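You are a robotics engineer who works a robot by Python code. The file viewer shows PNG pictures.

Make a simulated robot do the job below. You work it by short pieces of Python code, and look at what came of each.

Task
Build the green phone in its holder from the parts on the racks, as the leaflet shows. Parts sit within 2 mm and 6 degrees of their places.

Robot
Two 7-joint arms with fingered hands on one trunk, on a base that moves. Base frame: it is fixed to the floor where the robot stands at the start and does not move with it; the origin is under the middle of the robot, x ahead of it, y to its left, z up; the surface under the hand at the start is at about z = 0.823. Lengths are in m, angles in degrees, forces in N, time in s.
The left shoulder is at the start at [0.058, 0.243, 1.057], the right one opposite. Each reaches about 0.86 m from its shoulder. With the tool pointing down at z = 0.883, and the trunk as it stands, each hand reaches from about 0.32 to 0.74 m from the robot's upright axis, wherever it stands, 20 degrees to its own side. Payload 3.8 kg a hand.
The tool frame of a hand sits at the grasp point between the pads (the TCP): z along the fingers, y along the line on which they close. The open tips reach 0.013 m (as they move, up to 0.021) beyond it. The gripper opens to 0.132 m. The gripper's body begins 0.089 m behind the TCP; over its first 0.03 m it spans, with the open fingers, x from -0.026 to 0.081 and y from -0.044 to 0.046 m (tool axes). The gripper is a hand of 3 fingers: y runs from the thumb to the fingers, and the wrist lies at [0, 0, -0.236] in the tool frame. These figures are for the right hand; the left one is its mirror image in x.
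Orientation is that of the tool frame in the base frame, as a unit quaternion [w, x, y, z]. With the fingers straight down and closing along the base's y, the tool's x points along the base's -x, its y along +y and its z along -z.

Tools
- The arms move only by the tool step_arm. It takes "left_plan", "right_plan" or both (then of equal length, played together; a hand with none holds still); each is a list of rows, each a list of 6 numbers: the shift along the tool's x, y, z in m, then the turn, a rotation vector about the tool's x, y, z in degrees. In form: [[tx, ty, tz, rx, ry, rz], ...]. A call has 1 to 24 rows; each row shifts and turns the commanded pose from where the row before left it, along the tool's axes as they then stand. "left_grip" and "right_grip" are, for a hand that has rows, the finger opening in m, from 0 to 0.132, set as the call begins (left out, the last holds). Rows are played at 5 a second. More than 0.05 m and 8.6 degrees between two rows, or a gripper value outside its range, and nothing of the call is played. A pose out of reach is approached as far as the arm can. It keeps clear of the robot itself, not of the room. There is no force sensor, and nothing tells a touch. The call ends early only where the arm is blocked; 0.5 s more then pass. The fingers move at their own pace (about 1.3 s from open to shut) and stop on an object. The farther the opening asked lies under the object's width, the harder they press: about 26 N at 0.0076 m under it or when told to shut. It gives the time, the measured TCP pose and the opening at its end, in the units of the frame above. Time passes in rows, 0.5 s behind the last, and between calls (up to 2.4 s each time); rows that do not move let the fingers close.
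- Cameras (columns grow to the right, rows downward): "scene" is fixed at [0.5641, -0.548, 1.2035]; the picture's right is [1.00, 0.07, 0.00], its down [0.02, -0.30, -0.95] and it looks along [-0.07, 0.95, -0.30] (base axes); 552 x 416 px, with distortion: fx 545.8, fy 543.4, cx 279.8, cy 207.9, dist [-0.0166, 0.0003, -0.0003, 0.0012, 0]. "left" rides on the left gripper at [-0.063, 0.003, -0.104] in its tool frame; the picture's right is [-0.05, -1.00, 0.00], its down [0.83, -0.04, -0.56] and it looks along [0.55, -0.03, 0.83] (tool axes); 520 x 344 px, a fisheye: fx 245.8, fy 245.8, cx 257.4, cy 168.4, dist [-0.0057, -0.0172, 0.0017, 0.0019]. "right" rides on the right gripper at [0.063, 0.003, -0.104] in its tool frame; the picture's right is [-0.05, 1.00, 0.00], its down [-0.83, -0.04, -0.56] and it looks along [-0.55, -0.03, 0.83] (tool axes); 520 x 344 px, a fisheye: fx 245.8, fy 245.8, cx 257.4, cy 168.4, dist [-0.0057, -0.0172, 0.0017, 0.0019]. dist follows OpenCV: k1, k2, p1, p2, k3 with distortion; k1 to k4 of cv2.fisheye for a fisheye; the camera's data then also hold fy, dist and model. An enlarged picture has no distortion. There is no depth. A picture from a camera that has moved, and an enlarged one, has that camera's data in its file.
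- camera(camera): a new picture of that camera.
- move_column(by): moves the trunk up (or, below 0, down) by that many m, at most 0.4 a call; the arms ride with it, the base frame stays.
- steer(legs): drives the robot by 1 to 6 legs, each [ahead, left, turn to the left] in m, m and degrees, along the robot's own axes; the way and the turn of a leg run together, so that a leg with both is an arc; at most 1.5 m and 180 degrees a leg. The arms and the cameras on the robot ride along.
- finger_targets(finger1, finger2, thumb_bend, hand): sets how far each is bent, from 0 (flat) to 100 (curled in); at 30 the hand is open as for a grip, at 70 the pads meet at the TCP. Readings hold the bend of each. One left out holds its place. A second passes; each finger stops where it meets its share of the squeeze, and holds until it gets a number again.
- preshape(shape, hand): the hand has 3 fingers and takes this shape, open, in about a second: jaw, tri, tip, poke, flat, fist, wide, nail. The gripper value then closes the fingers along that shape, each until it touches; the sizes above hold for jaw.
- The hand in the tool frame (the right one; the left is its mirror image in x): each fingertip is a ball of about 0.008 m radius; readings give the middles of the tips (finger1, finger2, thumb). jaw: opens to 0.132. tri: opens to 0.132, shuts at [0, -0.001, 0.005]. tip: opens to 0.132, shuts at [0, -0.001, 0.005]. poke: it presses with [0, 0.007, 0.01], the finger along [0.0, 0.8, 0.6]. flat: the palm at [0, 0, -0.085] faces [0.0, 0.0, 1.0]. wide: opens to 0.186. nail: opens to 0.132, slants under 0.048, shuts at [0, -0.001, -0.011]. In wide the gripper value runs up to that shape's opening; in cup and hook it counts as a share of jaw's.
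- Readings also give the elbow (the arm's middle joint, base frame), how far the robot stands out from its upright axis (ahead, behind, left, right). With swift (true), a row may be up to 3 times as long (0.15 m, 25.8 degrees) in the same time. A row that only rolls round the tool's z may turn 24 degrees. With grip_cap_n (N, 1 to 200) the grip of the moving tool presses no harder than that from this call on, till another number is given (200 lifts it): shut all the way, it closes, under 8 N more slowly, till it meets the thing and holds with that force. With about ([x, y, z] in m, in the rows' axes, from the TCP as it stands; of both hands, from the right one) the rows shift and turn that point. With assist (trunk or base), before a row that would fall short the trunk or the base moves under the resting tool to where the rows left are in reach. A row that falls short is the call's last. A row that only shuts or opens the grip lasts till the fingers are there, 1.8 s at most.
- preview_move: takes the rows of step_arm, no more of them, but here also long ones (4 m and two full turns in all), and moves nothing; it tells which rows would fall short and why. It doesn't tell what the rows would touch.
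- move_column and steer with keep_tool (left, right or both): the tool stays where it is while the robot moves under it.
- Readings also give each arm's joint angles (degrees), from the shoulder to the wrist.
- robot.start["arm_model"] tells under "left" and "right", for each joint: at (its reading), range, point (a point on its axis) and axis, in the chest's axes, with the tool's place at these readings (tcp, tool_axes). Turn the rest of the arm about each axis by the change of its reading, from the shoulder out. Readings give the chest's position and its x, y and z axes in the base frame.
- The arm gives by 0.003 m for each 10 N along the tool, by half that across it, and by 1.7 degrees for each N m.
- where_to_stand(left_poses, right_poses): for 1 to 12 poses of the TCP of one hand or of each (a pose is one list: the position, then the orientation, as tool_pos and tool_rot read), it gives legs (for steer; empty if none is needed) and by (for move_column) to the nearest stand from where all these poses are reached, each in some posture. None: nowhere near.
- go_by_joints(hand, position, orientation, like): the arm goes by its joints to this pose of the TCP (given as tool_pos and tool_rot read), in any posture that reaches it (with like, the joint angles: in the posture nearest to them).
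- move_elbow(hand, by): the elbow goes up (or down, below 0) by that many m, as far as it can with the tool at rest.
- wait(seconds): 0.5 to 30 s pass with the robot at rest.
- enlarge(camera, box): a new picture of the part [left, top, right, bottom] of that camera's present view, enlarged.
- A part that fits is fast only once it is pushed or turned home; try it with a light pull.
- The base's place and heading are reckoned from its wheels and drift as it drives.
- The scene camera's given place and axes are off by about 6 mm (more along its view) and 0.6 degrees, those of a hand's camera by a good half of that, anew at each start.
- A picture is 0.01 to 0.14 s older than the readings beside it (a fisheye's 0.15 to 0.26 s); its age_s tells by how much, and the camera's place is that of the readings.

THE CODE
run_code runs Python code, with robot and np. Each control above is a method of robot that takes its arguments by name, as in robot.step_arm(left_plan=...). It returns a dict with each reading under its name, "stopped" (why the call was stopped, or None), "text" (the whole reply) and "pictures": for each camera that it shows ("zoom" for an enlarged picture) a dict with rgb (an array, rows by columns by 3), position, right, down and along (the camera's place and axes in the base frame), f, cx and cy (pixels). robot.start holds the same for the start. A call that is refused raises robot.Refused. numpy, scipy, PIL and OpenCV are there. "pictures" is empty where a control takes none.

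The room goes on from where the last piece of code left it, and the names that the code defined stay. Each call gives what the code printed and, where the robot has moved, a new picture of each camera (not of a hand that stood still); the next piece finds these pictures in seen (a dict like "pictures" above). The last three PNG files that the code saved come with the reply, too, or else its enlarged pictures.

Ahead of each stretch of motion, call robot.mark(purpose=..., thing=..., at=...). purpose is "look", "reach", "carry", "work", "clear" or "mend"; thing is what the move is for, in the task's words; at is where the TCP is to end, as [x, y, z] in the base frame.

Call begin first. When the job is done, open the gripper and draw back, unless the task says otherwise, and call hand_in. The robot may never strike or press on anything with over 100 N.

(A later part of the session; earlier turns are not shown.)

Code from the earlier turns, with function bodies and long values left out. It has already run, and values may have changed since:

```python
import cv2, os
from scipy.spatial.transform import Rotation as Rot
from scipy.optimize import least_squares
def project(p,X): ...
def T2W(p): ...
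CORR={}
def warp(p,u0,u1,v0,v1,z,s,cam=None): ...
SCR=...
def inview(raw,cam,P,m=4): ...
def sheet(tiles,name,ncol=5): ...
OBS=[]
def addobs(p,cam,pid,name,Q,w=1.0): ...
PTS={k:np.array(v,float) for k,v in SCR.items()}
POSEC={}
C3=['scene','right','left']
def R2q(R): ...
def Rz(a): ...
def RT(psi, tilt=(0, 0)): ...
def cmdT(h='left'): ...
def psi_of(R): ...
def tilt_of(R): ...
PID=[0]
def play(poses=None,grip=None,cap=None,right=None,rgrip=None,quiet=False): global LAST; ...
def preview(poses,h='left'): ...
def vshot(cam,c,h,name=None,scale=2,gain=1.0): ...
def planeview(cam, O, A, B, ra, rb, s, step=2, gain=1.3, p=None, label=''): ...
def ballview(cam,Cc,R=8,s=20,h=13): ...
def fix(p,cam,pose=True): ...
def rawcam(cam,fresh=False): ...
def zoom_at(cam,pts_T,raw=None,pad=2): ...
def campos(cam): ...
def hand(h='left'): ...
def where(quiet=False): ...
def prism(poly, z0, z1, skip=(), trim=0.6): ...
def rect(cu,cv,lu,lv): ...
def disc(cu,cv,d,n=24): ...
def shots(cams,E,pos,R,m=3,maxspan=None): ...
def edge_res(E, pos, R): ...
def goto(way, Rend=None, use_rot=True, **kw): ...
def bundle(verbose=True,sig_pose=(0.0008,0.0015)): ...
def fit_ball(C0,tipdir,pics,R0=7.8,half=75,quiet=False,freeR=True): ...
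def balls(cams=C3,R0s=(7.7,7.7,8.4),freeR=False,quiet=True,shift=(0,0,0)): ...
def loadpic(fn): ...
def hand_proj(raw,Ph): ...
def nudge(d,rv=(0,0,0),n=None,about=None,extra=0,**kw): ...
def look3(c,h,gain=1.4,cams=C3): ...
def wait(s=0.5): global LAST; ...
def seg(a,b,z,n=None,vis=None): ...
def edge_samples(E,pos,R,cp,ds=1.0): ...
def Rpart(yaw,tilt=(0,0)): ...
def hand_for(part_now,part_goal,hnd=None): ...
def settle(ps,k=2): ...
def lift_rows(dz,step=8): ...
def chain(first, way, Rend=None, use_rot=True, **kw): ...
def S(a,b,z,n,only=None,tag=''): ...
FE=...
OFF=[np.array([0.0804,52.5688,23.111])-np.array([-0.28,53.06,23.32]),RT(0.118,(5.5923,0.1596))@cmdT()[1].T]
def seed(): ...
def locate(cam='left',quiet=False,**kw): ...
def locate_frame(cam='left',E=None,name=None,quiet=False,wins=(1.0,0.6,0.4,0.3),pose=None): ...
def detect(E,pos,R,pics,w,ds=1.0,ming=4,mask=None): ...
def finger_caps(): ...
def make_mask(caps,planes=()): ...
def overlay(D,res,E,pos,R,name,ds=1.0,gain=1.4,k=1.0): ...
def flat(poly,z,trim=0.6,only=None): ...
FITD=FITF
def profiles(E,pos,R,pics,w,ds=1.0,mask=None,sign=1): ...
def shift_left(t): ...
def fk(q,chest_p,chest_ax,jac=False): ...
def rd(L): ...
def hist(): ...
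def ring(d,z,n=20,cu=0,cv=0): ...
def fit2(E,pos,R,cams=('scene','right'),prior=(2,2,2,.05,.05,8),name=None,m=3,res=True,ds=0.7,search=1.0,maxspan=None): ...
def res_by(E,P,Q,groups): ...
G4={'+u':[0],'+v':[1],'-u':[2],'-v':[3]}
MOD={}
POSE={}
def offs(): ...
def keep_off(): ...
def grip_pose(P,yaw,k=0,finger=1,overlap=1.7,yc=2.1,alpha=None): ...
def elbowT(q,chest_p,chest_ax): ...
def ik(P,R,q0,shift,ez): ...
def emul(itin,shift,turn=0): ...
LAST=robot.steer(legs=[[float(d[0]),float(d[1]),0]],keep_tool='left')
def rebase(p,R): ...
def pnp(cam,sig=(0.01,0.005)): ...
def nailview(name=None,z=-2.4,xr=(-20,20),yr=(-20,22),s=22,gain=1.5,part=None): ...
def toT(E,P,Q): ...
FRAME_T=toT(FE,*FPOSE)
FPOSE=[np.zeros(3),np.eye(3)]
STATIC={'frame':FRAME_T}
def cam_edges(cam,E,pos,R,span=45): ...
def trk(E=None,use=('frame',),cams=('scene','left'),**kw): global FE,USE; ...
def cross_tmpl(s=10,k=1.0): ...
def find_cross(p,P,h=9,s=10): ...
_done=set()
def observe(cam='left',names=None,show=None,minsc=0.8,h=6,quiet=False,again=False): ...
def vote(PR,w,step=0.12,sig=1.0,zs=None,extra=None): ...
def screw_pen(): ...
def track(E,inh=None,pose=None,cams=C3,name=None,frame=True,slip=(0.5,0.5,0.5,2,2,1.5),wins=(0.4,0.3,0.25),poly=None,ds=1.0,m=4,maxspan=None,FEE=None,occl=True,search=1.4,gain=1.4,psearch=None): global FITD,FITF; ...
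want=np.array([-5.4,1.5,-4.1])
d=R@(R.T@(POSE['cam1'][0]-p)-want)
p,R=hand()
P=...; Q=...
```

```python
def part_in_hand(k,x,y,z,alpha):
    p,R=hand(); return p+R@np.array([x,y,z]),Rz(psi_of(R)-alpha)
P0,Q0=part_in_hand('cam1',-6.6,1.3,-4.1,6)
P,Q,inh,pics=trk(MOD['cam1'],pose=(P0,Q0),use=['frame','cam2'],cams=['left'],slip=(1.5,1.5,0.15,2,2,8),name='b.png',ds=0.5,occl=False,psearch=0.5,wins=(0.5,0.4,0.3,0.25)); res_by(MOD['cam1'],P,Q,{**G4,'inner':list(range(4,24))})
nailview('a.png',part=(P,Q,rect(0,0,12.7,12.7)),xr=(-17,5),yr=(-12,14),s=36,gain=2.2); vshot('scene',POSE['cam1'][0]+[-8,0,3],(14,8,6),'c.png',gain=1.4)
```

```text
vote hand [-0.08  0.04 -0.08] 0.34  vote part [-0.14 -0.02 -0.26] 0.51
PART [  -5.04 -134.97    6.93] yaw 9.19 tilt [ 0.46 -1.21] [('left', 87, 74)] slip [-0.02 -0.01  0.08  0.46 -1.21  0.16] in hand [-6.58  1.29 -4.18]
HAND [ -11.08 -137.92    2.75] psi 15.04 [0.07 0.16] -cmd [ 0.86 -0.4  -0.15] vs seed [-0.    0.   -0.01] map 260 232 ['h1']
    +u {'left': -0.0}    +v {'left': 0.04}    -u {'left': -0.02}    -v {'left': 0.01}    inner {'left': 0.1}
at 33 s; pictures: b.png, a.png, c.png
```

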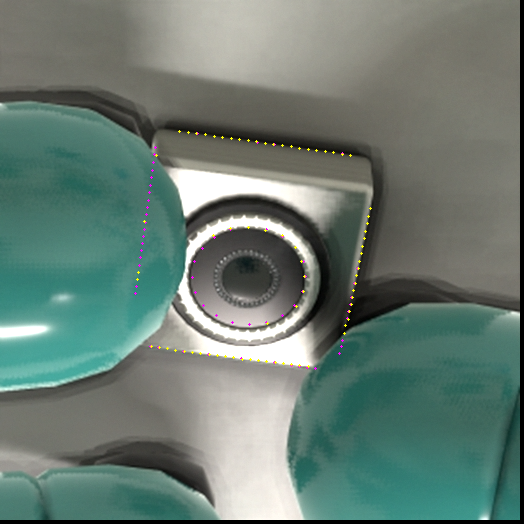

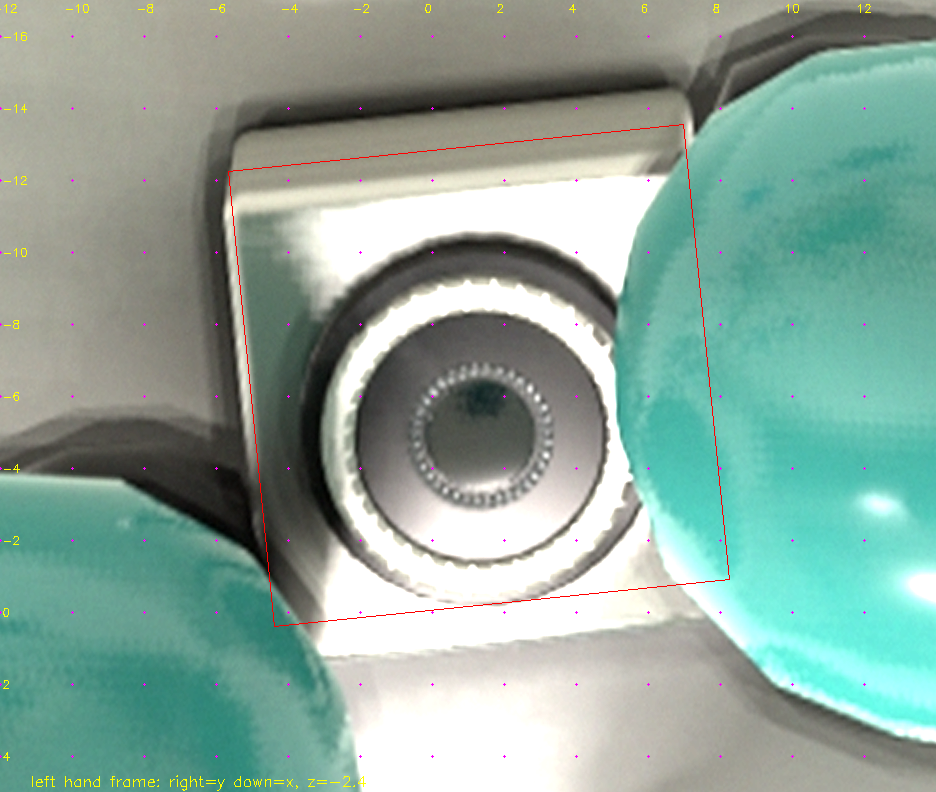

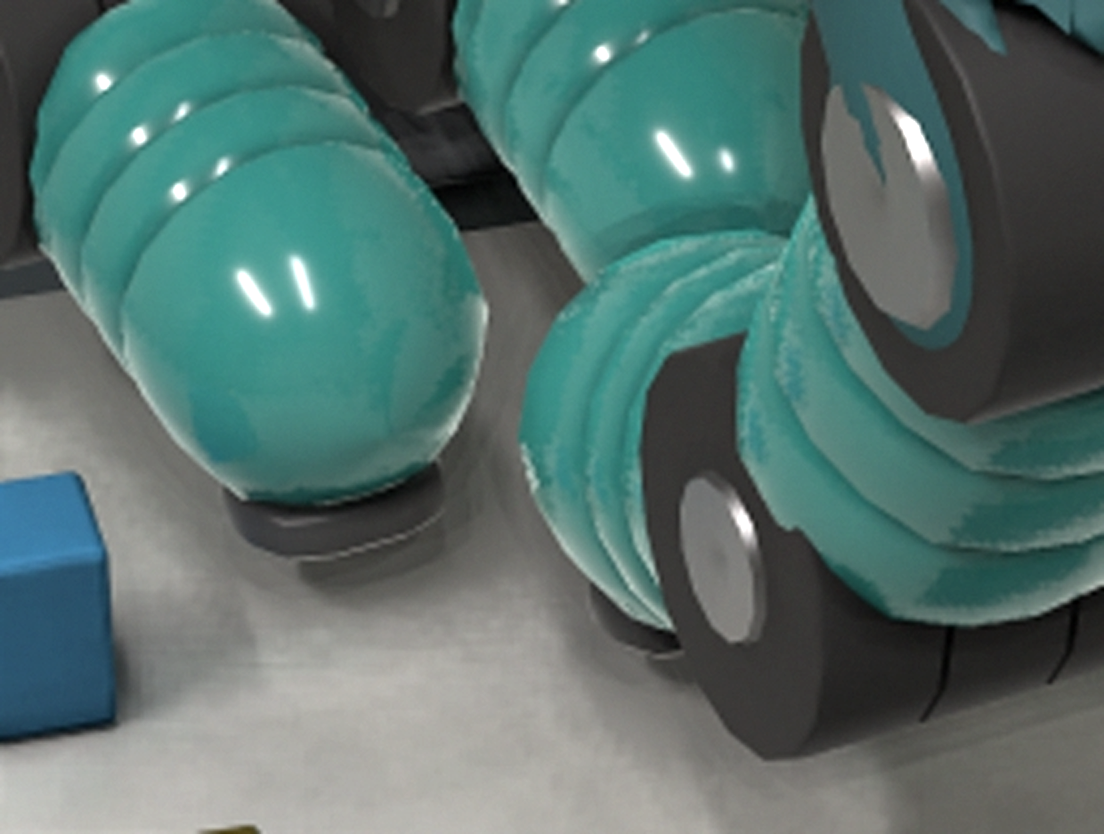

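```python
keep_off(); inhC=inh
goalC=(np.array([-25.72,71.15,25.6]),Rz(0.07))
hp,hR=hand_for((P,Q),goalC); print(hp,psi_of(hR),tilt_of(hR))
robot.mark(purpose='carry',thing='grey camera',at=T2W(hp).round(4).tolist())
nudge([0,0,6],n=2,extra=4)
P,Q,inh,pics=trk(MOD['cam1'],inh=inhC,use=['frame','cam2'],cams=['left'],slip=(0.4,0.4,0.25,4,4,4),name='b.png',ds=0.5,occl=False,psearch=0.5,wins=(0.5,0.4,0.3,0.25)); keep_off(); hist()
vshot('scene',P+[-4,0,0],(14,8,8),'c.png',gain=1.4)
```

```text
[-32.2375  69.1756  21.5805] 5.9155008433481475 [-0.163   1.4102]
left t 34.1 meas [ -12.86 -138.67   10.09] psi 15.06 tilt [-0.12 -0.11] | cmd [ -11.94 -137.52    8.9 ] psi 15.06 | w 0.0032 stopped None
   tips [[-11.5, 10.7, -9.8], [12.5, 7.4, -11.0], [-0.8, -11.4, -11.8]] bend [73.0, 75.0, 88.0] q [-53.1, 116.2, 75.8, 128.3, -82.4, 73.1, -0.9]
  vote hand [ 0.04 -0.08  0.16] 0.33  vote part [-0.02  0.22 -0.02] 0.46
PART [  -4.9  -134.47   13.07] yaw 9.81 tilt [-1.76 -1.76] [('left', 79, 68)] slip [ 0.02  0.25  0.06 -2.23 -0.54  0.56] in hand [-6.67  1.52 -4.24]
HAND [ -10.95 -137.67    8.85] psi 15.04 [0.07 0.15] -cmd [ 0.99 -0.14 -0.05] vs seed [0.13 0.26 0.09] map 256 218 ['h1']
cmd step [-0. -0.  6.] true step [0.12 0.26 6.09] dq [ 0.7 -0.4  0.4  0.   0.8  1.  -0.3]
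at 34 s; pictures: scene, left, b.png, c.png
```

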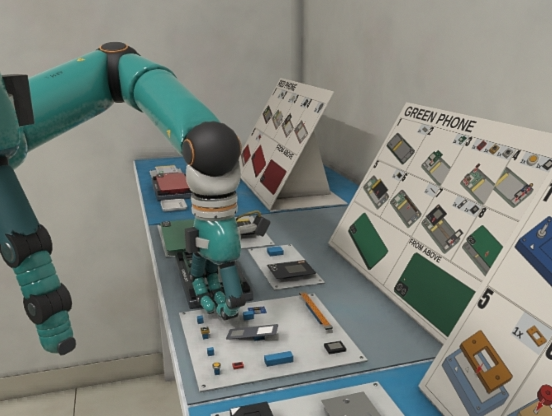

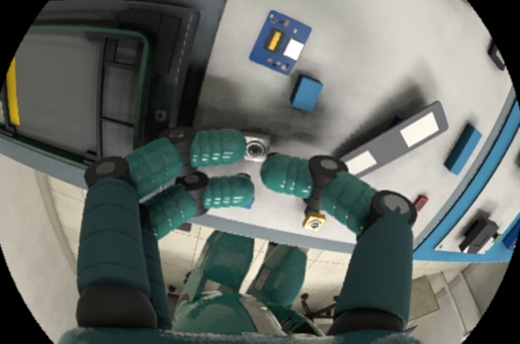

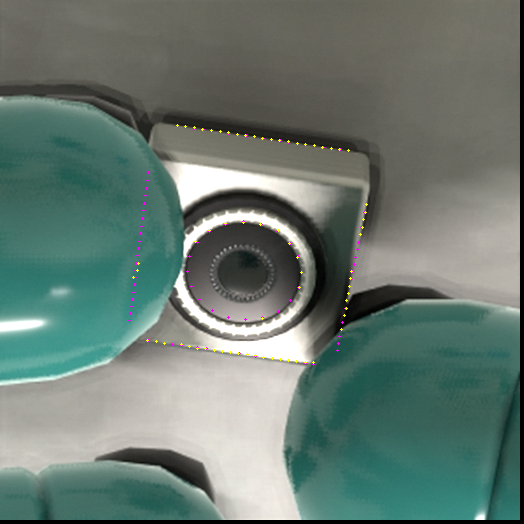

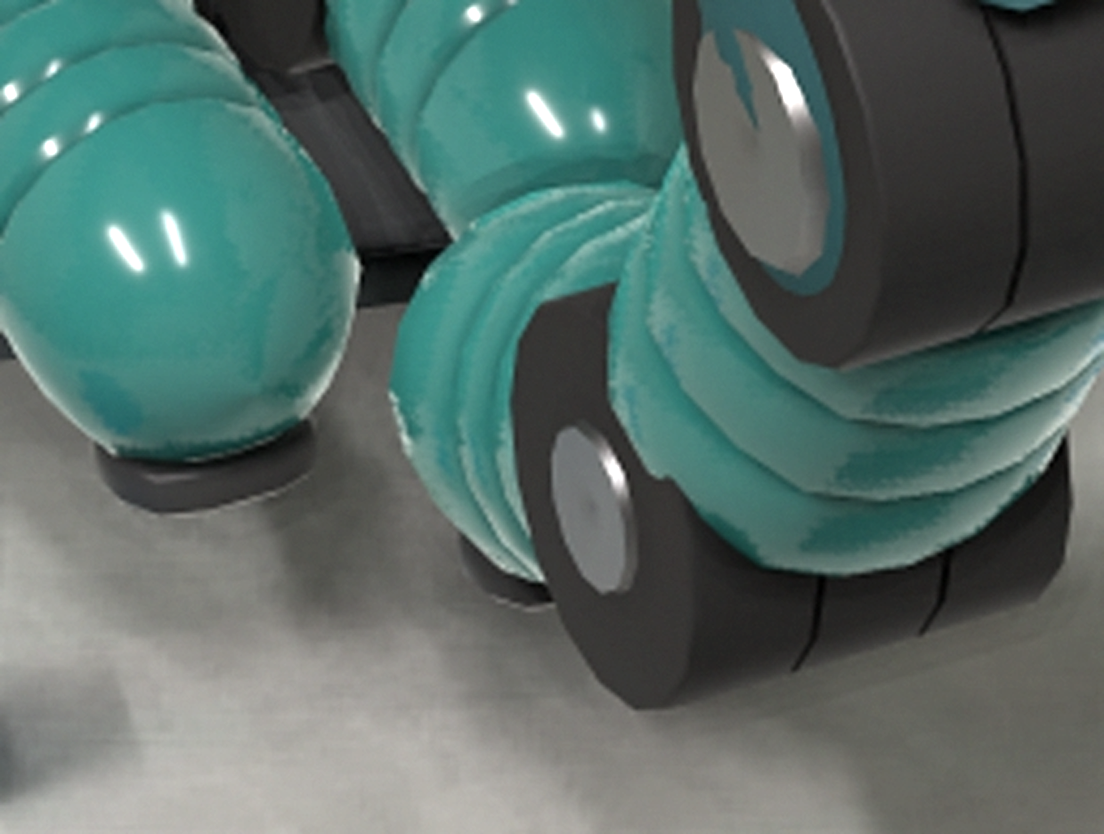

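```python
RIBS=[S((-18.9,65),(-18.9,77),18.5,(-1,0)),S((-17.8,51),(-17.8,77),18.5,(1,0)),S((-31,64.2),(-20,64.2),18.5,(0,1)),S((-31,62.95),(-22,62.95),18.5,(0,-1)),
      S((-31,51.65),(-22,51.65),18.5,(0,1)),S((-31,50.5),(-19,50.5),18.5,(0,-1)),S((-21.3,52.5),(-21.3,62),18.5,(-1,0)),
      S((18.1,67.5),(18.1,77),18.5,(-1,0)),S((19.2,68.7),(19.2,77),18.5,(1,0)),S((20,68.0),(31,68.0),18.5,(0,1)),S((19,66.9),(31,66.9),18.5,(0,-1))]
STATIC['frame']=FRAME_T+RIBS
def yaw_of(Q): return np.degrees(np.arctan2(Q[1,0],Q[0,0]))
def level_goal(inh,Pg,yawg,tilt=(0,0)):
    # upright hand whose held part has this place and yaw
    psi=yawg-yaw_of(RT(0)@inh[1]); R=RT(psi,tilt); return np.array(Pg)-R@inh[0],R
inhC=inh
hp,hR=level_goal(inhC,[-25.72,71.15,25.6],0.07); print(hp,psi_of(hR)); p,R=hand()
ps=settle(goto([p+[0,0,26],hp+[0,-10,16],hp+[0,0,10],hp+[0,0,2]],hR,vmax=28,rnd=14),8); print(len(ps),preview(ps)[:60])
play(ps)
P,Q,inh,pics=trk(MOD['cam1'],inh=inhC,cams=['left'],slip=(0.4,0.4,0.2,4,4,4),name='b.png',ds=0.5,occl=False,search=2.2,psearch=0.5,wins=(0.5,0.4,0.3,0.25)); hist()
overlay(*FITF,FE,*FPOSE,'a.png',1.0,k=0.8)
```

```text
[-32.2178  69.0158  21.3602] 5.3018434506877785
19 every row is in reach
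left fingertips at the last pose, as n
left t 38.0 meas [-35.79  67.22  24.99] psi 5.33 tilt [-0.31  0.27] | cmd [-33.21  69.16  23.41] psi 5.32 | w 0.0031 stopped None
   tips [[-11.5, 10.7, -9.8], [12.5, 7.4, -11.0], [0.1, -11.9, -11.5]] bend [73.0, 75.0, 59.0] q [-46.8, 80.1, 70.4, 124.0, -83.9, 85.6, -48.5]
  vote part [ 0.1  -0.38 -0.02] 0.51
PART [-25.22  70.71  27.  ] yaw -0.73 tilt [-1.36 -0.23] [('left', 82, 75)] slip [ 0.31 -0.32  0.33  0.78  1.19 -0.76] in hand [-6.94  1.18 -4.57]
HAND [-32.03  68.9   22.45] psi 5.27 [-0.    0.13] -cmd [ 1.18 -0.26 -0.97] vs seed [ 0.19 -0.12 -0.91] map 910 597 ['s1', 'm1', 'h2']
cmd step [-21.26 206.68  14.51] true step [-21.08 206.56  13.6 ] dq [  6.3 -36.1  -5.4  -4.3  -1.5  12.5 -47.6]
at 38 s; pictures: scene, left, b.png, a.png
```

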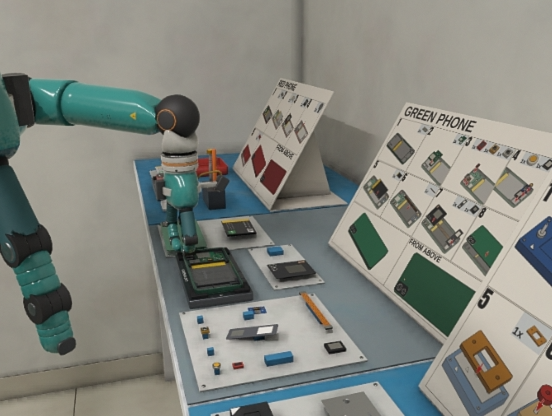

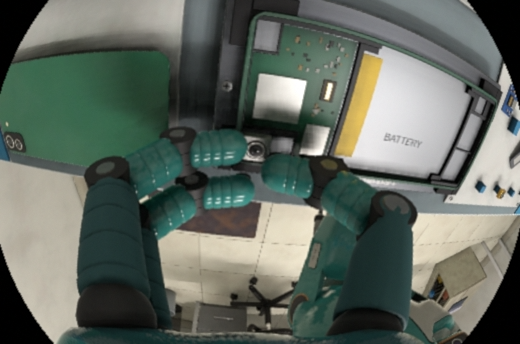

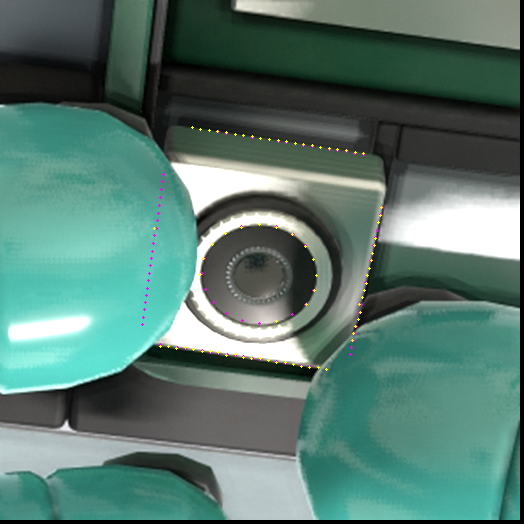

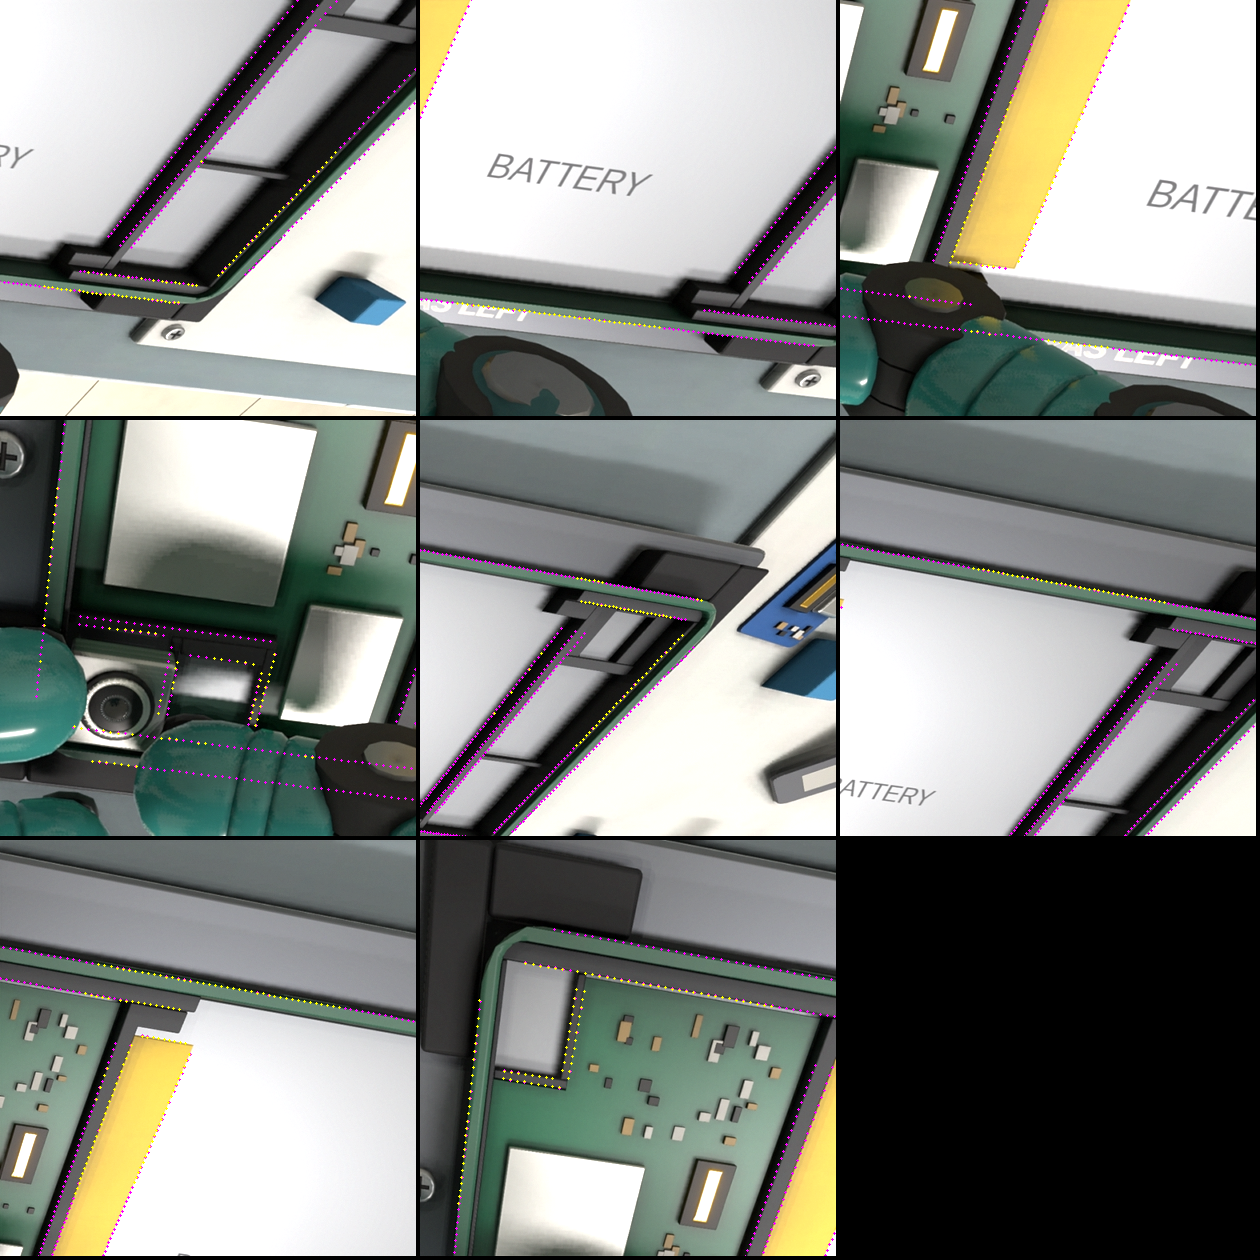

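```python
MOD['cam1']=prism(rect(0,0,12.7,12.7),-3.9,0,trim=1)+ring(6.9,0.9)
keep_off()
P,Q,inh,pics=trk(MOD['cam1'],inh=(np.array([-6.67,1.3,-4.15]),inh[1]),cams=['left'],slip=(0.4,0.4,0.02,3,3,4),ds=0.5,occl=False,search=0,wins=(0.4,0.3,0.25)); res_by(MOD['cam1'],P,Q,{**G4,'inner':list(range(4,24))})
vshot('scene',P+[-4,0,0],(14,8,8),'a.png',gain=1.8)
try: vshot('right',P+[-4,0,0],(14,8,8),'b.png',gain=1.8)
except Exception as e: print(e)
```

```text
PART [-25.44  70.65  26.59] yaw -0.74 tilt [-1.26 -0.16] [('left', 84, 73)] slip [ 0.05 -0.15  0.    0.11  0.06 -0.02] in hand [-6.71  1.14 -4.16]
HAND [-32.03  68.9   22.46] psi 5.27 [-0.01  0.14] -cmd [ 1.18 -0.26 -0.96] vs seed [0.   0.   0.01] map 920 591 ['s1', 'm1', 'h2']
    +u {'left': 0.07}    +v {'left': -0.02}    -u {'left': 0.02}    -v {'left': 0.02}    inner {'left': -0.05}
at 38 s; pictures: a.png, b.png
```

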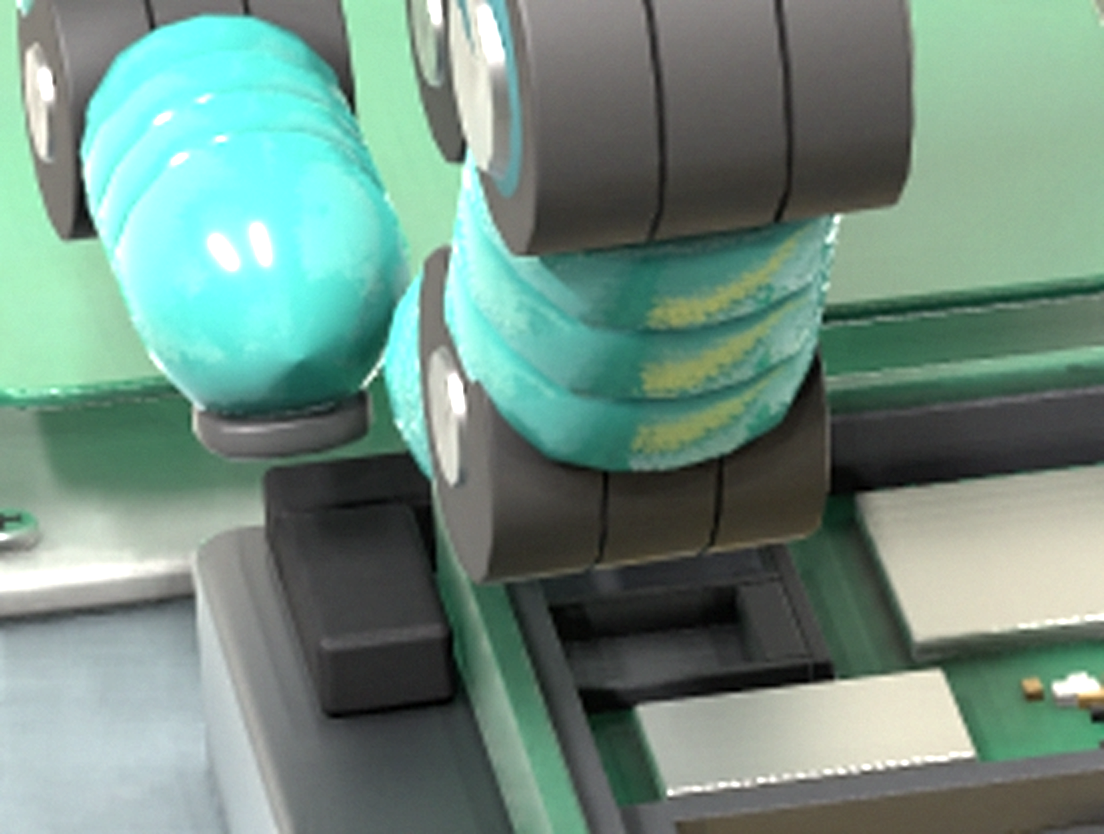

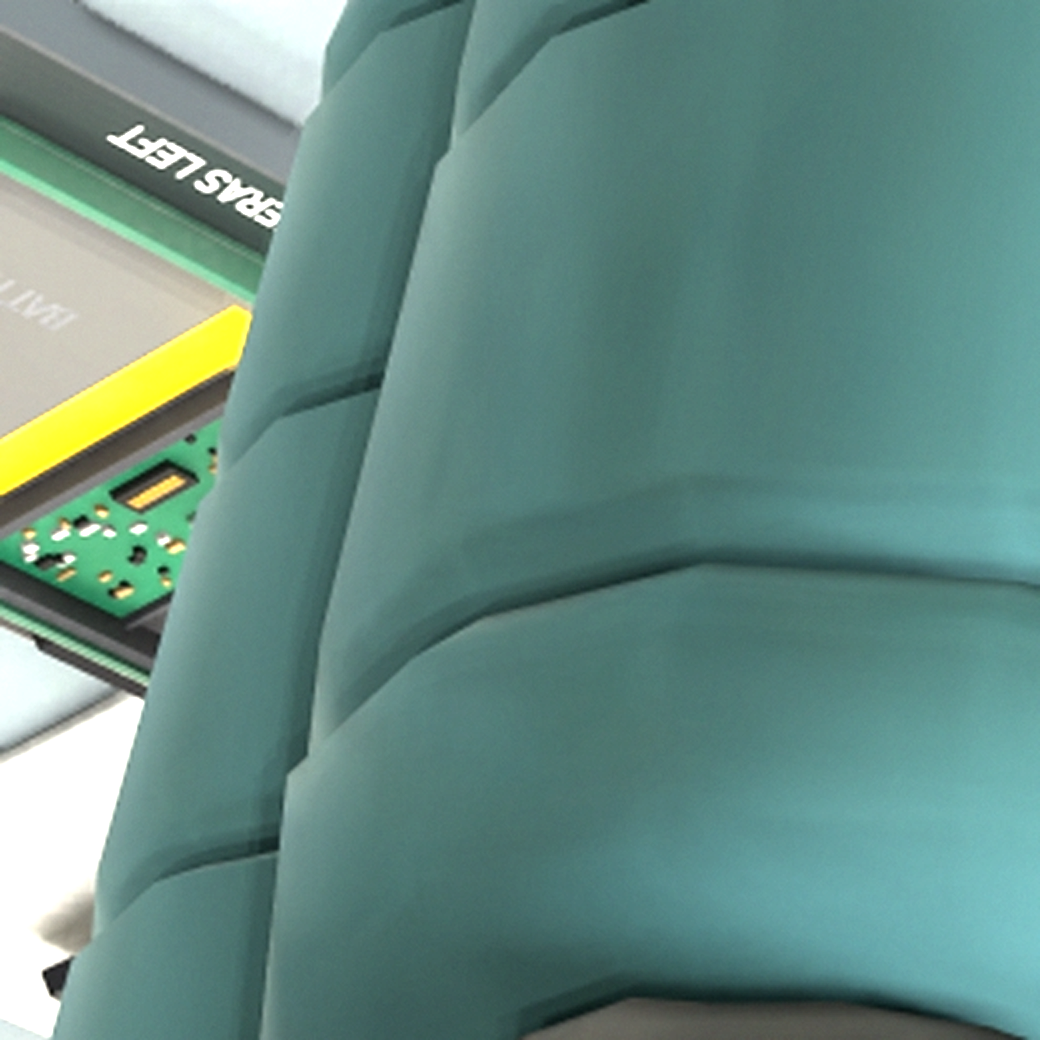

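```python
def align(k,P,Q,inh,goal,yawg,dz=0,extra=5,gain=1.0,use=('frame',),name='b.png',**kw):
    d=np.r_[(np.array(goal)-P[:2])*gain,dz]; dy=yawg-yaw_of(Q); dy=dy if abs(dy)>0.4 else 0
    nudge(d,rv=(0,0,dy),about=P,n=1 if np.abs(d).max()<2 else 2,extra=extra,quiet=True)
    kw={**dict(cams=['left'],slip=(0.4,0.4,0.02,3,3,4),ds=0.5,occl=False,search=1.3,psearch=0.4,wins=(0.4,0.3,0.25)),**kw}
    P,Q,inh,pics=trk(MOD[k],inh=inh,use=use,name=name,**kw); keep_off(); hist(); print('   off goal',(P[:2]-goal).round(2),'yaw %.2f'%(yaw_of(Q)-yawg))
    return P,Q,inh
GOAL={'cam1':np.array([-25.72,71.15]),'cam2':np.array([-26.92,57.3]),'ear':np.array([25.87,73.05])}
P,Q,inh=align('cam1',P,Q,inh,GOAL['cam1'],0.07,dz=-0.9)
```

```text
vote part [-0.04 -0.04 -0.16] 0.5
PART [-25.19  70.74  25.12] yaw 0.35 tilt [-0.85 -1.99] [('left', 81, 72)] slip [ 0.01 -0.02  0.    0.42 -1.54  0.27] in hand [-6.71  1.12 -4.16]
HAND [-31.74  68.91  20.94] psi 6.11 [-0.03 -0.13] -cmd [ 1.72 -0.65 -1.57] vs seed [ 0.55 -0.39 -0.6 ] map 922 570 ['s1', 'm1', 'h2']
cmd step [-0.26  0.4  -0.9 ] true step [ 0.29  0.01 -1.5 ] dq [ 0.  -0.2 -0.3  0.2 -0.3 -0.5  0.9]
   off goal [ 0.53 -0.41] yaw 0.28
at 39 s; pictures: scene, b.png
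```

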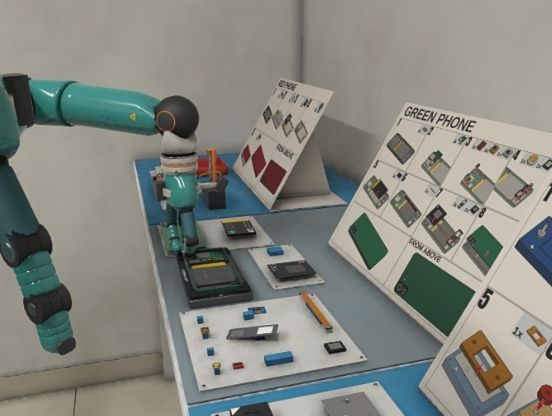

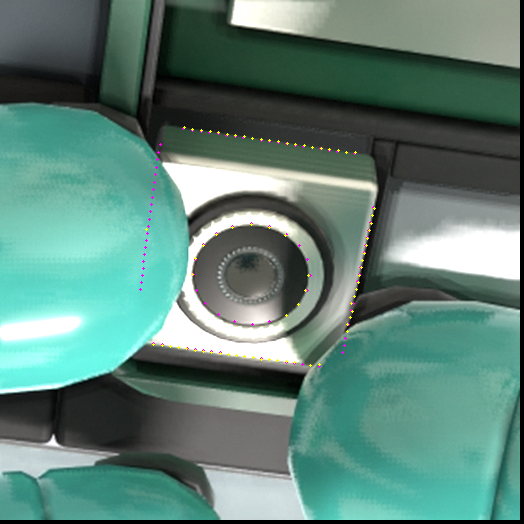

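```python
P,Q,inh=align('cam1',P,Q,inh,GOAL['cam1'],0.07,dz=0.3,extra=4)
```

```text
vote part [ 0.08 -0.04  0.08] 0.49
PART [-25.99  70.99  25.17] yaw -0.04 tilt [-1.53 -1.32] [('left', 84, 74)] slip [-0.01 -0.01  0.   -0.68  0.66 -0.38] in hand [-6.7   1.11 -4.16]
HAND [-32.53  69.18  20.99] psi 6.08 [-0.02 -0.13] -cmd [ 1.47 -0.79 -1.82] vs seed [-0.26 -0.14 -0.25] map 903 543 ['s1', 'm1', 'h2']
cmd step [-0.53  0.41  0.3 ] true step [-0.79  0.27  0.05] dq [ 0.  -0.2  0.   0.2 -0.1  0.  -0.1]
   off goal [-0.27 -0.16] yaw -0.11
at 40 s; pictures: scene, b.png
```

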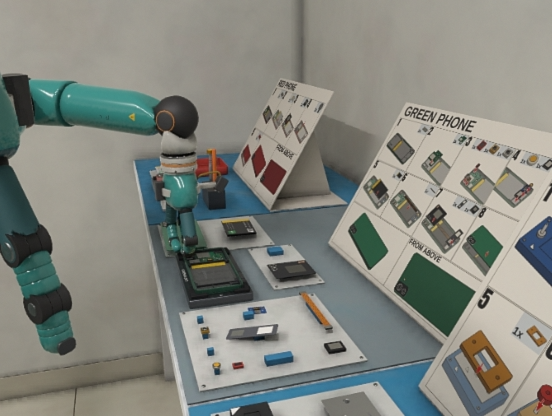

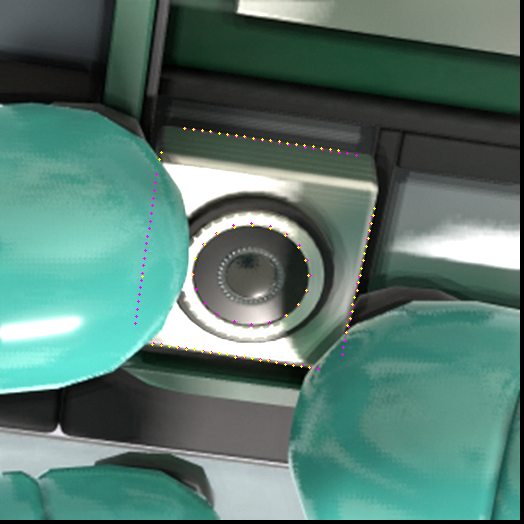

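```python
robot.mark(purpose='clear',thing='grey camera',at=LAST['left_tool_pos'])
nudge([0,0,0],n=1,extra=2,grip=12)
P,Q,_,pics=trk(MOD['cam1'],pose=(np.r_[GOAL['cam1'],20.2],Rz(0)),cams=['left'],slip=(1,1,0.05,3,3,4),ds=0.5,occl=False,search=1.0,psearch=1.0,name='b.png'); keep_off()
vshot('left',np.r_[GOAL['cam1'],20.2],(10,10,3),'a.png',gain=1.3)
```

```text
left t 41.8 meas [-35.61  68.    21.29] psi 6.13 tilt [-0.36 -0.07] | cmd [-33.99  69.97  22.81] psi 6.13 | w 0.0117 stopped None
   tips [[-12.5, 13.5, -11.3], [11.9, 14.7, -10.2], [-0.2, -14.7, -11.9]] bend [72.0, 72.0, 57.0] q [-46.8, 79.7, 70.1, 124.4, -84.3, 85.1, -47.7]
  vote part [-0.4 -0.4  0.8] 0.34
PART [-26.21  70.57  20.22] yaw -0.27 tilt [2.89 3.96] [('left', 76, 65)] slip [-0.49 -0.58  0.02  2.89  3.97 -0.37] in hand [-6.46  0.71  0.74]
HAND [-32.55  69.19  20.94] psi 6.07 [-0.04 -0.13] -cmd [ 1.44 -0.78 -1.87] vs seed [-0.03  0.01 -0.05] map 912 544 ['s1', 'm1', 'h2']
at 42 s; pictures: scene, left, b.png, a.png
```

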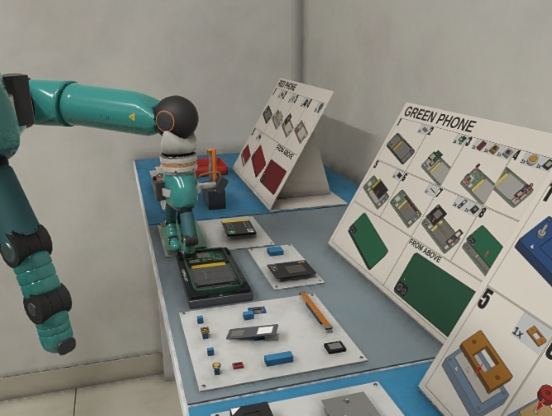

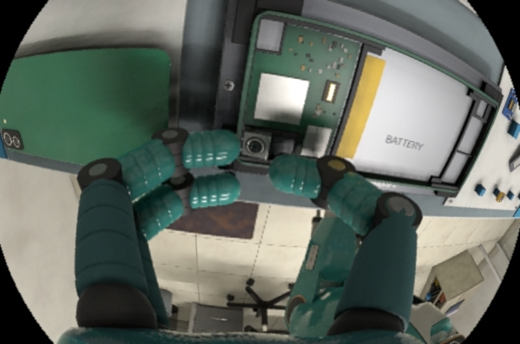

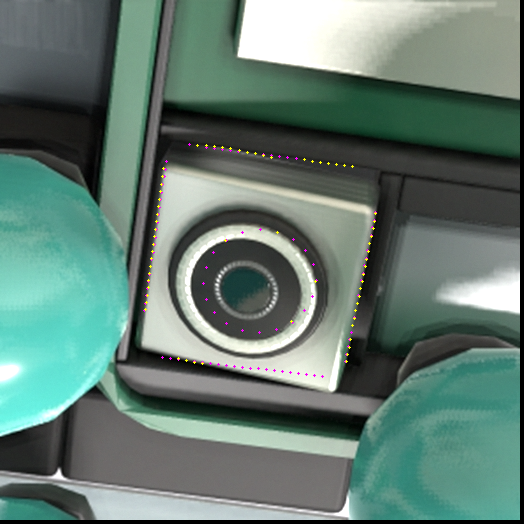

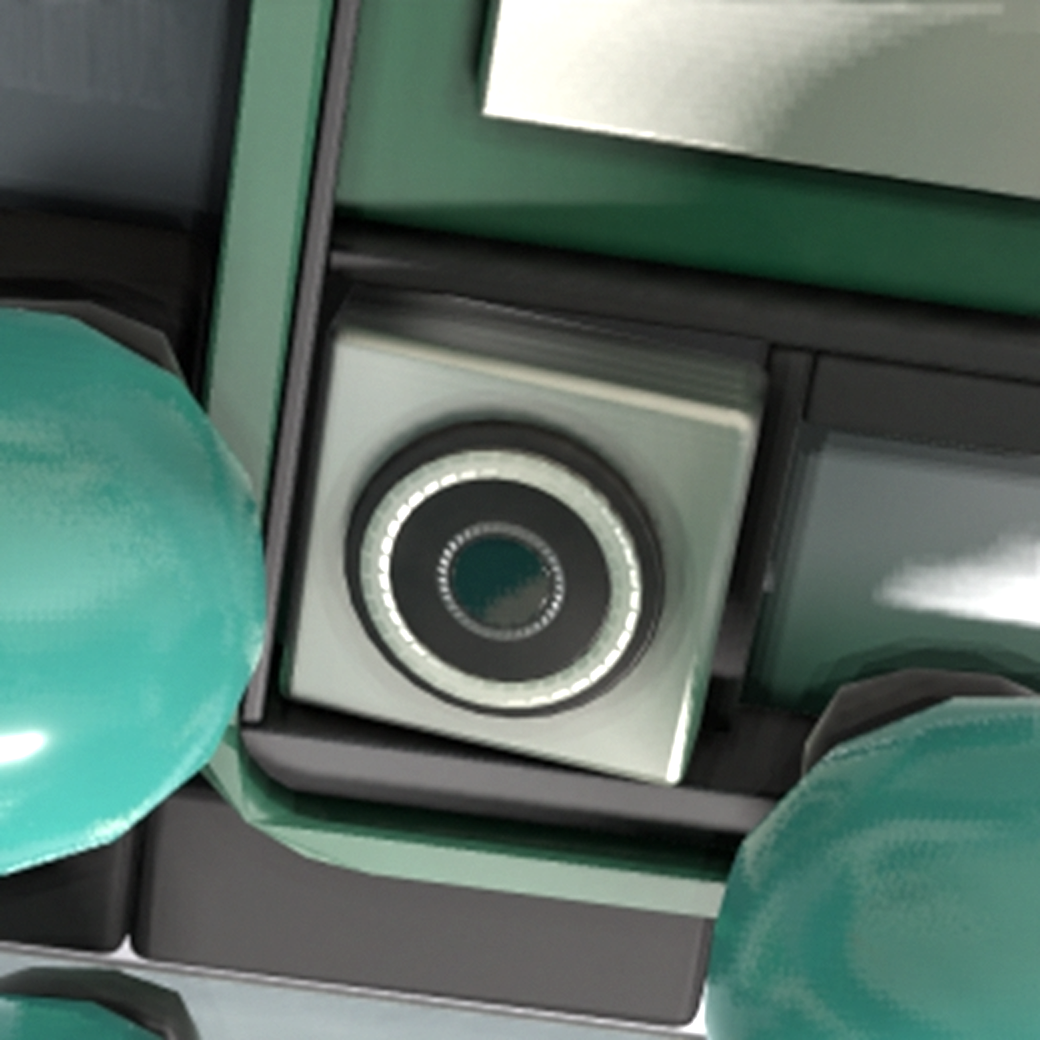

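```python
MOD['cam1t']=flat(rect(0,0,12.4,12.4),0,trim=1)+ring(6.9,0.9)+ring(8.55,0.85)
for tu in(-10,-6):
    P,Q,_,pics=trk(MOD['cam1t'],pose=(np.r_[-25.9,71.2,21.2],Rpart(0,(tu,0))),cams=['left'],slip=(1,1,0.3,5,5,4),ds=0.5,occl=False,search=0,psearch=0,wins=(0.6,0.5,0.4,0.3,0.25),name='b.png',frame=False)
sheet([planeview('left',[0,0,18.5],[0,-1,0],[-1,0,0],(-82,-58),(14,38),36,gain=2.0)],'a.png'); print(campos('left'))
vshot('scene',[-26,68,21],(10,8,5),'c.png',gain=2.0)
```

```text
PART [-25.86  71.15  21.89] yaw 0.05 tilt [-10.     4.62] [('left', 98, 70)] slip [ 0.04 -0.05  0.69 -0.01  4.64  0.05] in hand [-7.01  1.17 -0.96]
HAND [-32.7   69.24  20.92] psi 6.12 [-0.09 -0.16] -cmd [ 1.29 -0.73 -1.9 ] vs seed [-0.15  0.05 -0.03] map 0 0 ['s1', 'm1', 'h2']
PART [-25.7   71.06  22.15] yaw -1.18 tilt [-7.34  4.28] [('left', 103, 67)] slip [ 0.2  -0.14  0.95 -1.39  4.15 -1.12] in hand [-7.18  1.06 -1.29]
HAND [-32.72  69.24  20.85] psi 6.13 [-0.11 -0.17] -cmd [ 1.27 -0.73 -1.96] vs seed [-0.17  0.06 -0.09] map 0 0 ['s1', 'm1', 'h2']
[ 29.3345  79.6575 125.416 ]
at 42 s; pictures: b.png, a.png, c.png
```

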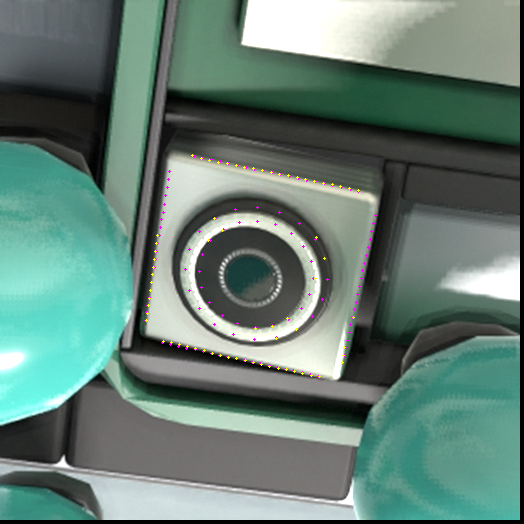

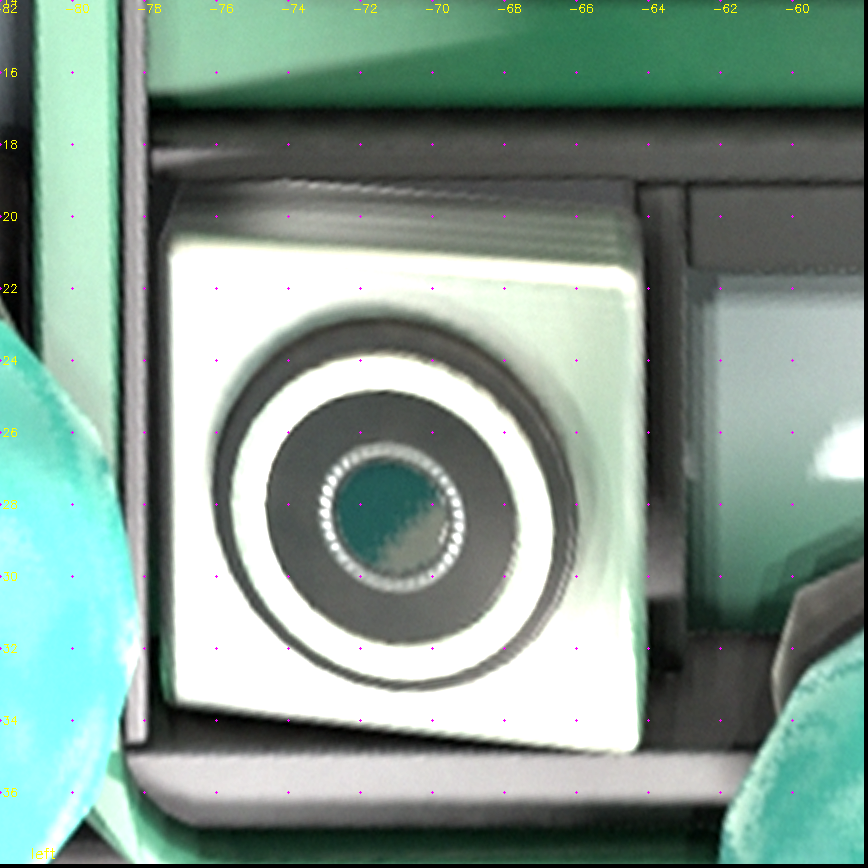

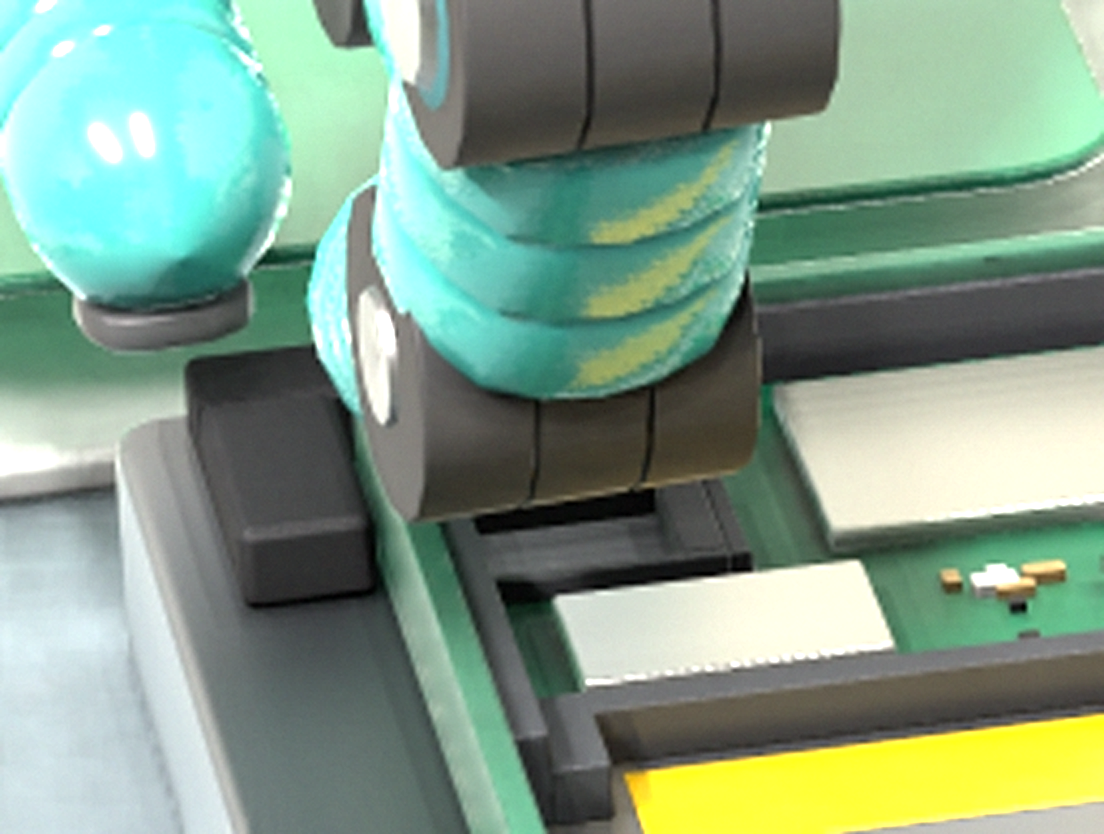

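```python
_=trk(use=['frame'],search=0); keep_off(); p,R=hand()
robot.mark(purpose='mend',thing='grey camera',at=T2W([-25.45,81.5,16.9]).round(4).tolist())
ps=settle(goto([p+[0,0,4],[-25.2,77.3,24.5],[-25.2,77.3,17.4]],RT(0),vmax=5,rnd=3,rot_span=(0.2,0.7)),5); print(len(ps))
play(ps,grip=30)
_=trk(use=['frame'],search=1.5); keep_off(); hist()
nailview('a.png',xr=(-12,12),yr=(-26,6),s=28,gain=1.8)
```

```text
HAND [-32.55  69.19  20.97] psi 6.07 [-0.03 -0.13] -cmd [ 1.44 -0.78 -1.85] vs seed [0.   0.   0.02] map 884 523 ['s1', 'm1', 'h2']
10
left t 43.9 meas [-29.53  76.72  19.89] psi -0.07 tilt [-0.58 -0.01] | cmd [-26.64  78.08  19.25] psi 0.06 | w 0.0268 stopped None
   tips [[-12.1, 23.2, -10.5], [12.8, 22.4, -9.7], [-0.4, -24.5, -11.0]] bend [66.0, 66.0, 49.0] q [-46.1, 80.0, 69.0, 122.1, -84.4, 85.0, -55.9]
  vote hand [0.06 0.06 0.06] 0.44
HAND [-25.9   77.68  18.61] psi -0.14 [-0.12 -0.06] -cmd [ 0.74 -0.41 -0.64] vs seed [-0.7   0.38  1.21] map 632 447 ['s1', 'h2']
cmd step [ 7.35  8.11 -3.57] true step [ 6.63  8.5  -2.38] dq [ 0.7  0.3 -1.1 -2.3 -0.1 -0.1 -8.2]
at 44 s; pictures: scene, left, a.png
```

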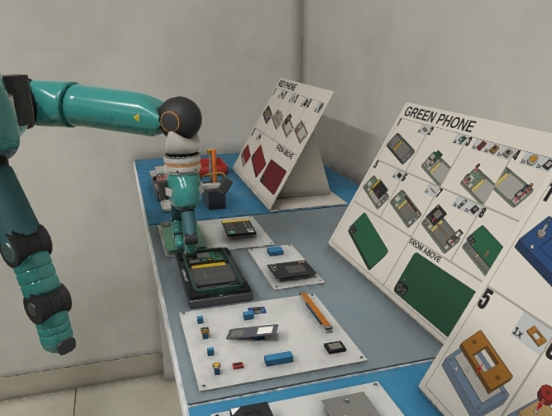

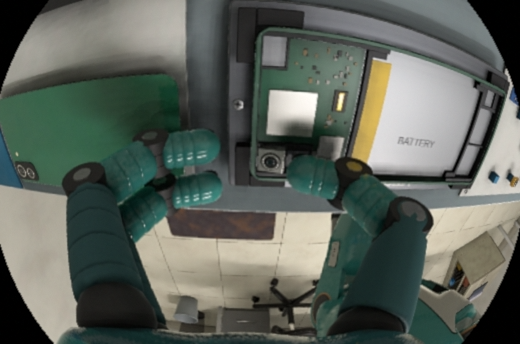

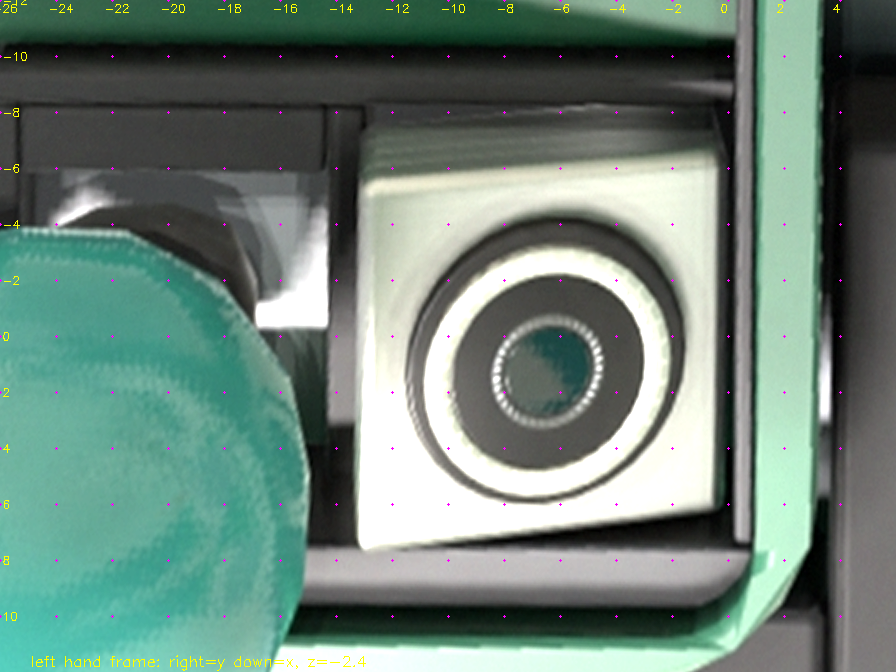

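```python
c,Rc=cmdT()
ps=[(c+d,Rc) for d in np.array([[0,1.0,-1.2],[0,2.2,-1.6],[0,3.0,-1.6],[0,3.6,-1.6],[0,4.2,-1.6]])]
play(settle(ps,4))
P,Q,_,pics=trk(MOD['cam1t'],pose=(np.r_[-25.9,71.6,20.2],Rz(0)),cams=['left'],slip=(1,1,0.3,5,5,4),ds=0.5,occl=False,search=1.2,psearch=0.8,name='b.png'); keep_off(); hist()
nailview('a.png',xr=(-12,12),yr=(-26,6),s=28,gain=1.8)
```

```text
left t 45.8 meas [-28.72  81.43  17.19] psi -0.07 tilt [-0.58 -0.01] | cmd [-26.64  82.28  17.65] psi 0.06 | w 0.0268 stopped None
   tips [[-12.1, 23.2, -10.5], [12.8, 22.4, -9.7], [-0.4, -24.5, -11.0]] bend [66.0, 66.0, 49.0] q [-46.1, 79.7, 68.6, 121.5, -84.7, 84.8, -56.7]
  vote hand [-0.   -0.12 -0.12] 0.38  vote part [-0.8  -0.32 -0.32] 0.48
PART [-26.38  71.44  20.37] yaw 0.11 tilt [ 0.14 -1.18] [('left', 116, 105)] slip [-0.48 -0.16  0.17  0.14 -1.18  0.11] in hand [  1.04 -10.41  -3.78]
HAND [-25.31  81.84  16.58] psi -0.14 [-0.11 -0.18] -cmd [ 1.33 -0.45 -1.07] vs seed [ 0.59 -0.04 -0.43] map 706 454 ['s1', 'h2']
cmd step [-0.   4.2 -1.6] true step [ 0.59  4.16 -2.03] dq [ 0.  -0.3 -0.4 -0.6 -0.3 -0.2 -0.8]
at 46 s; pictures: scene, left, b.png, a.png
```

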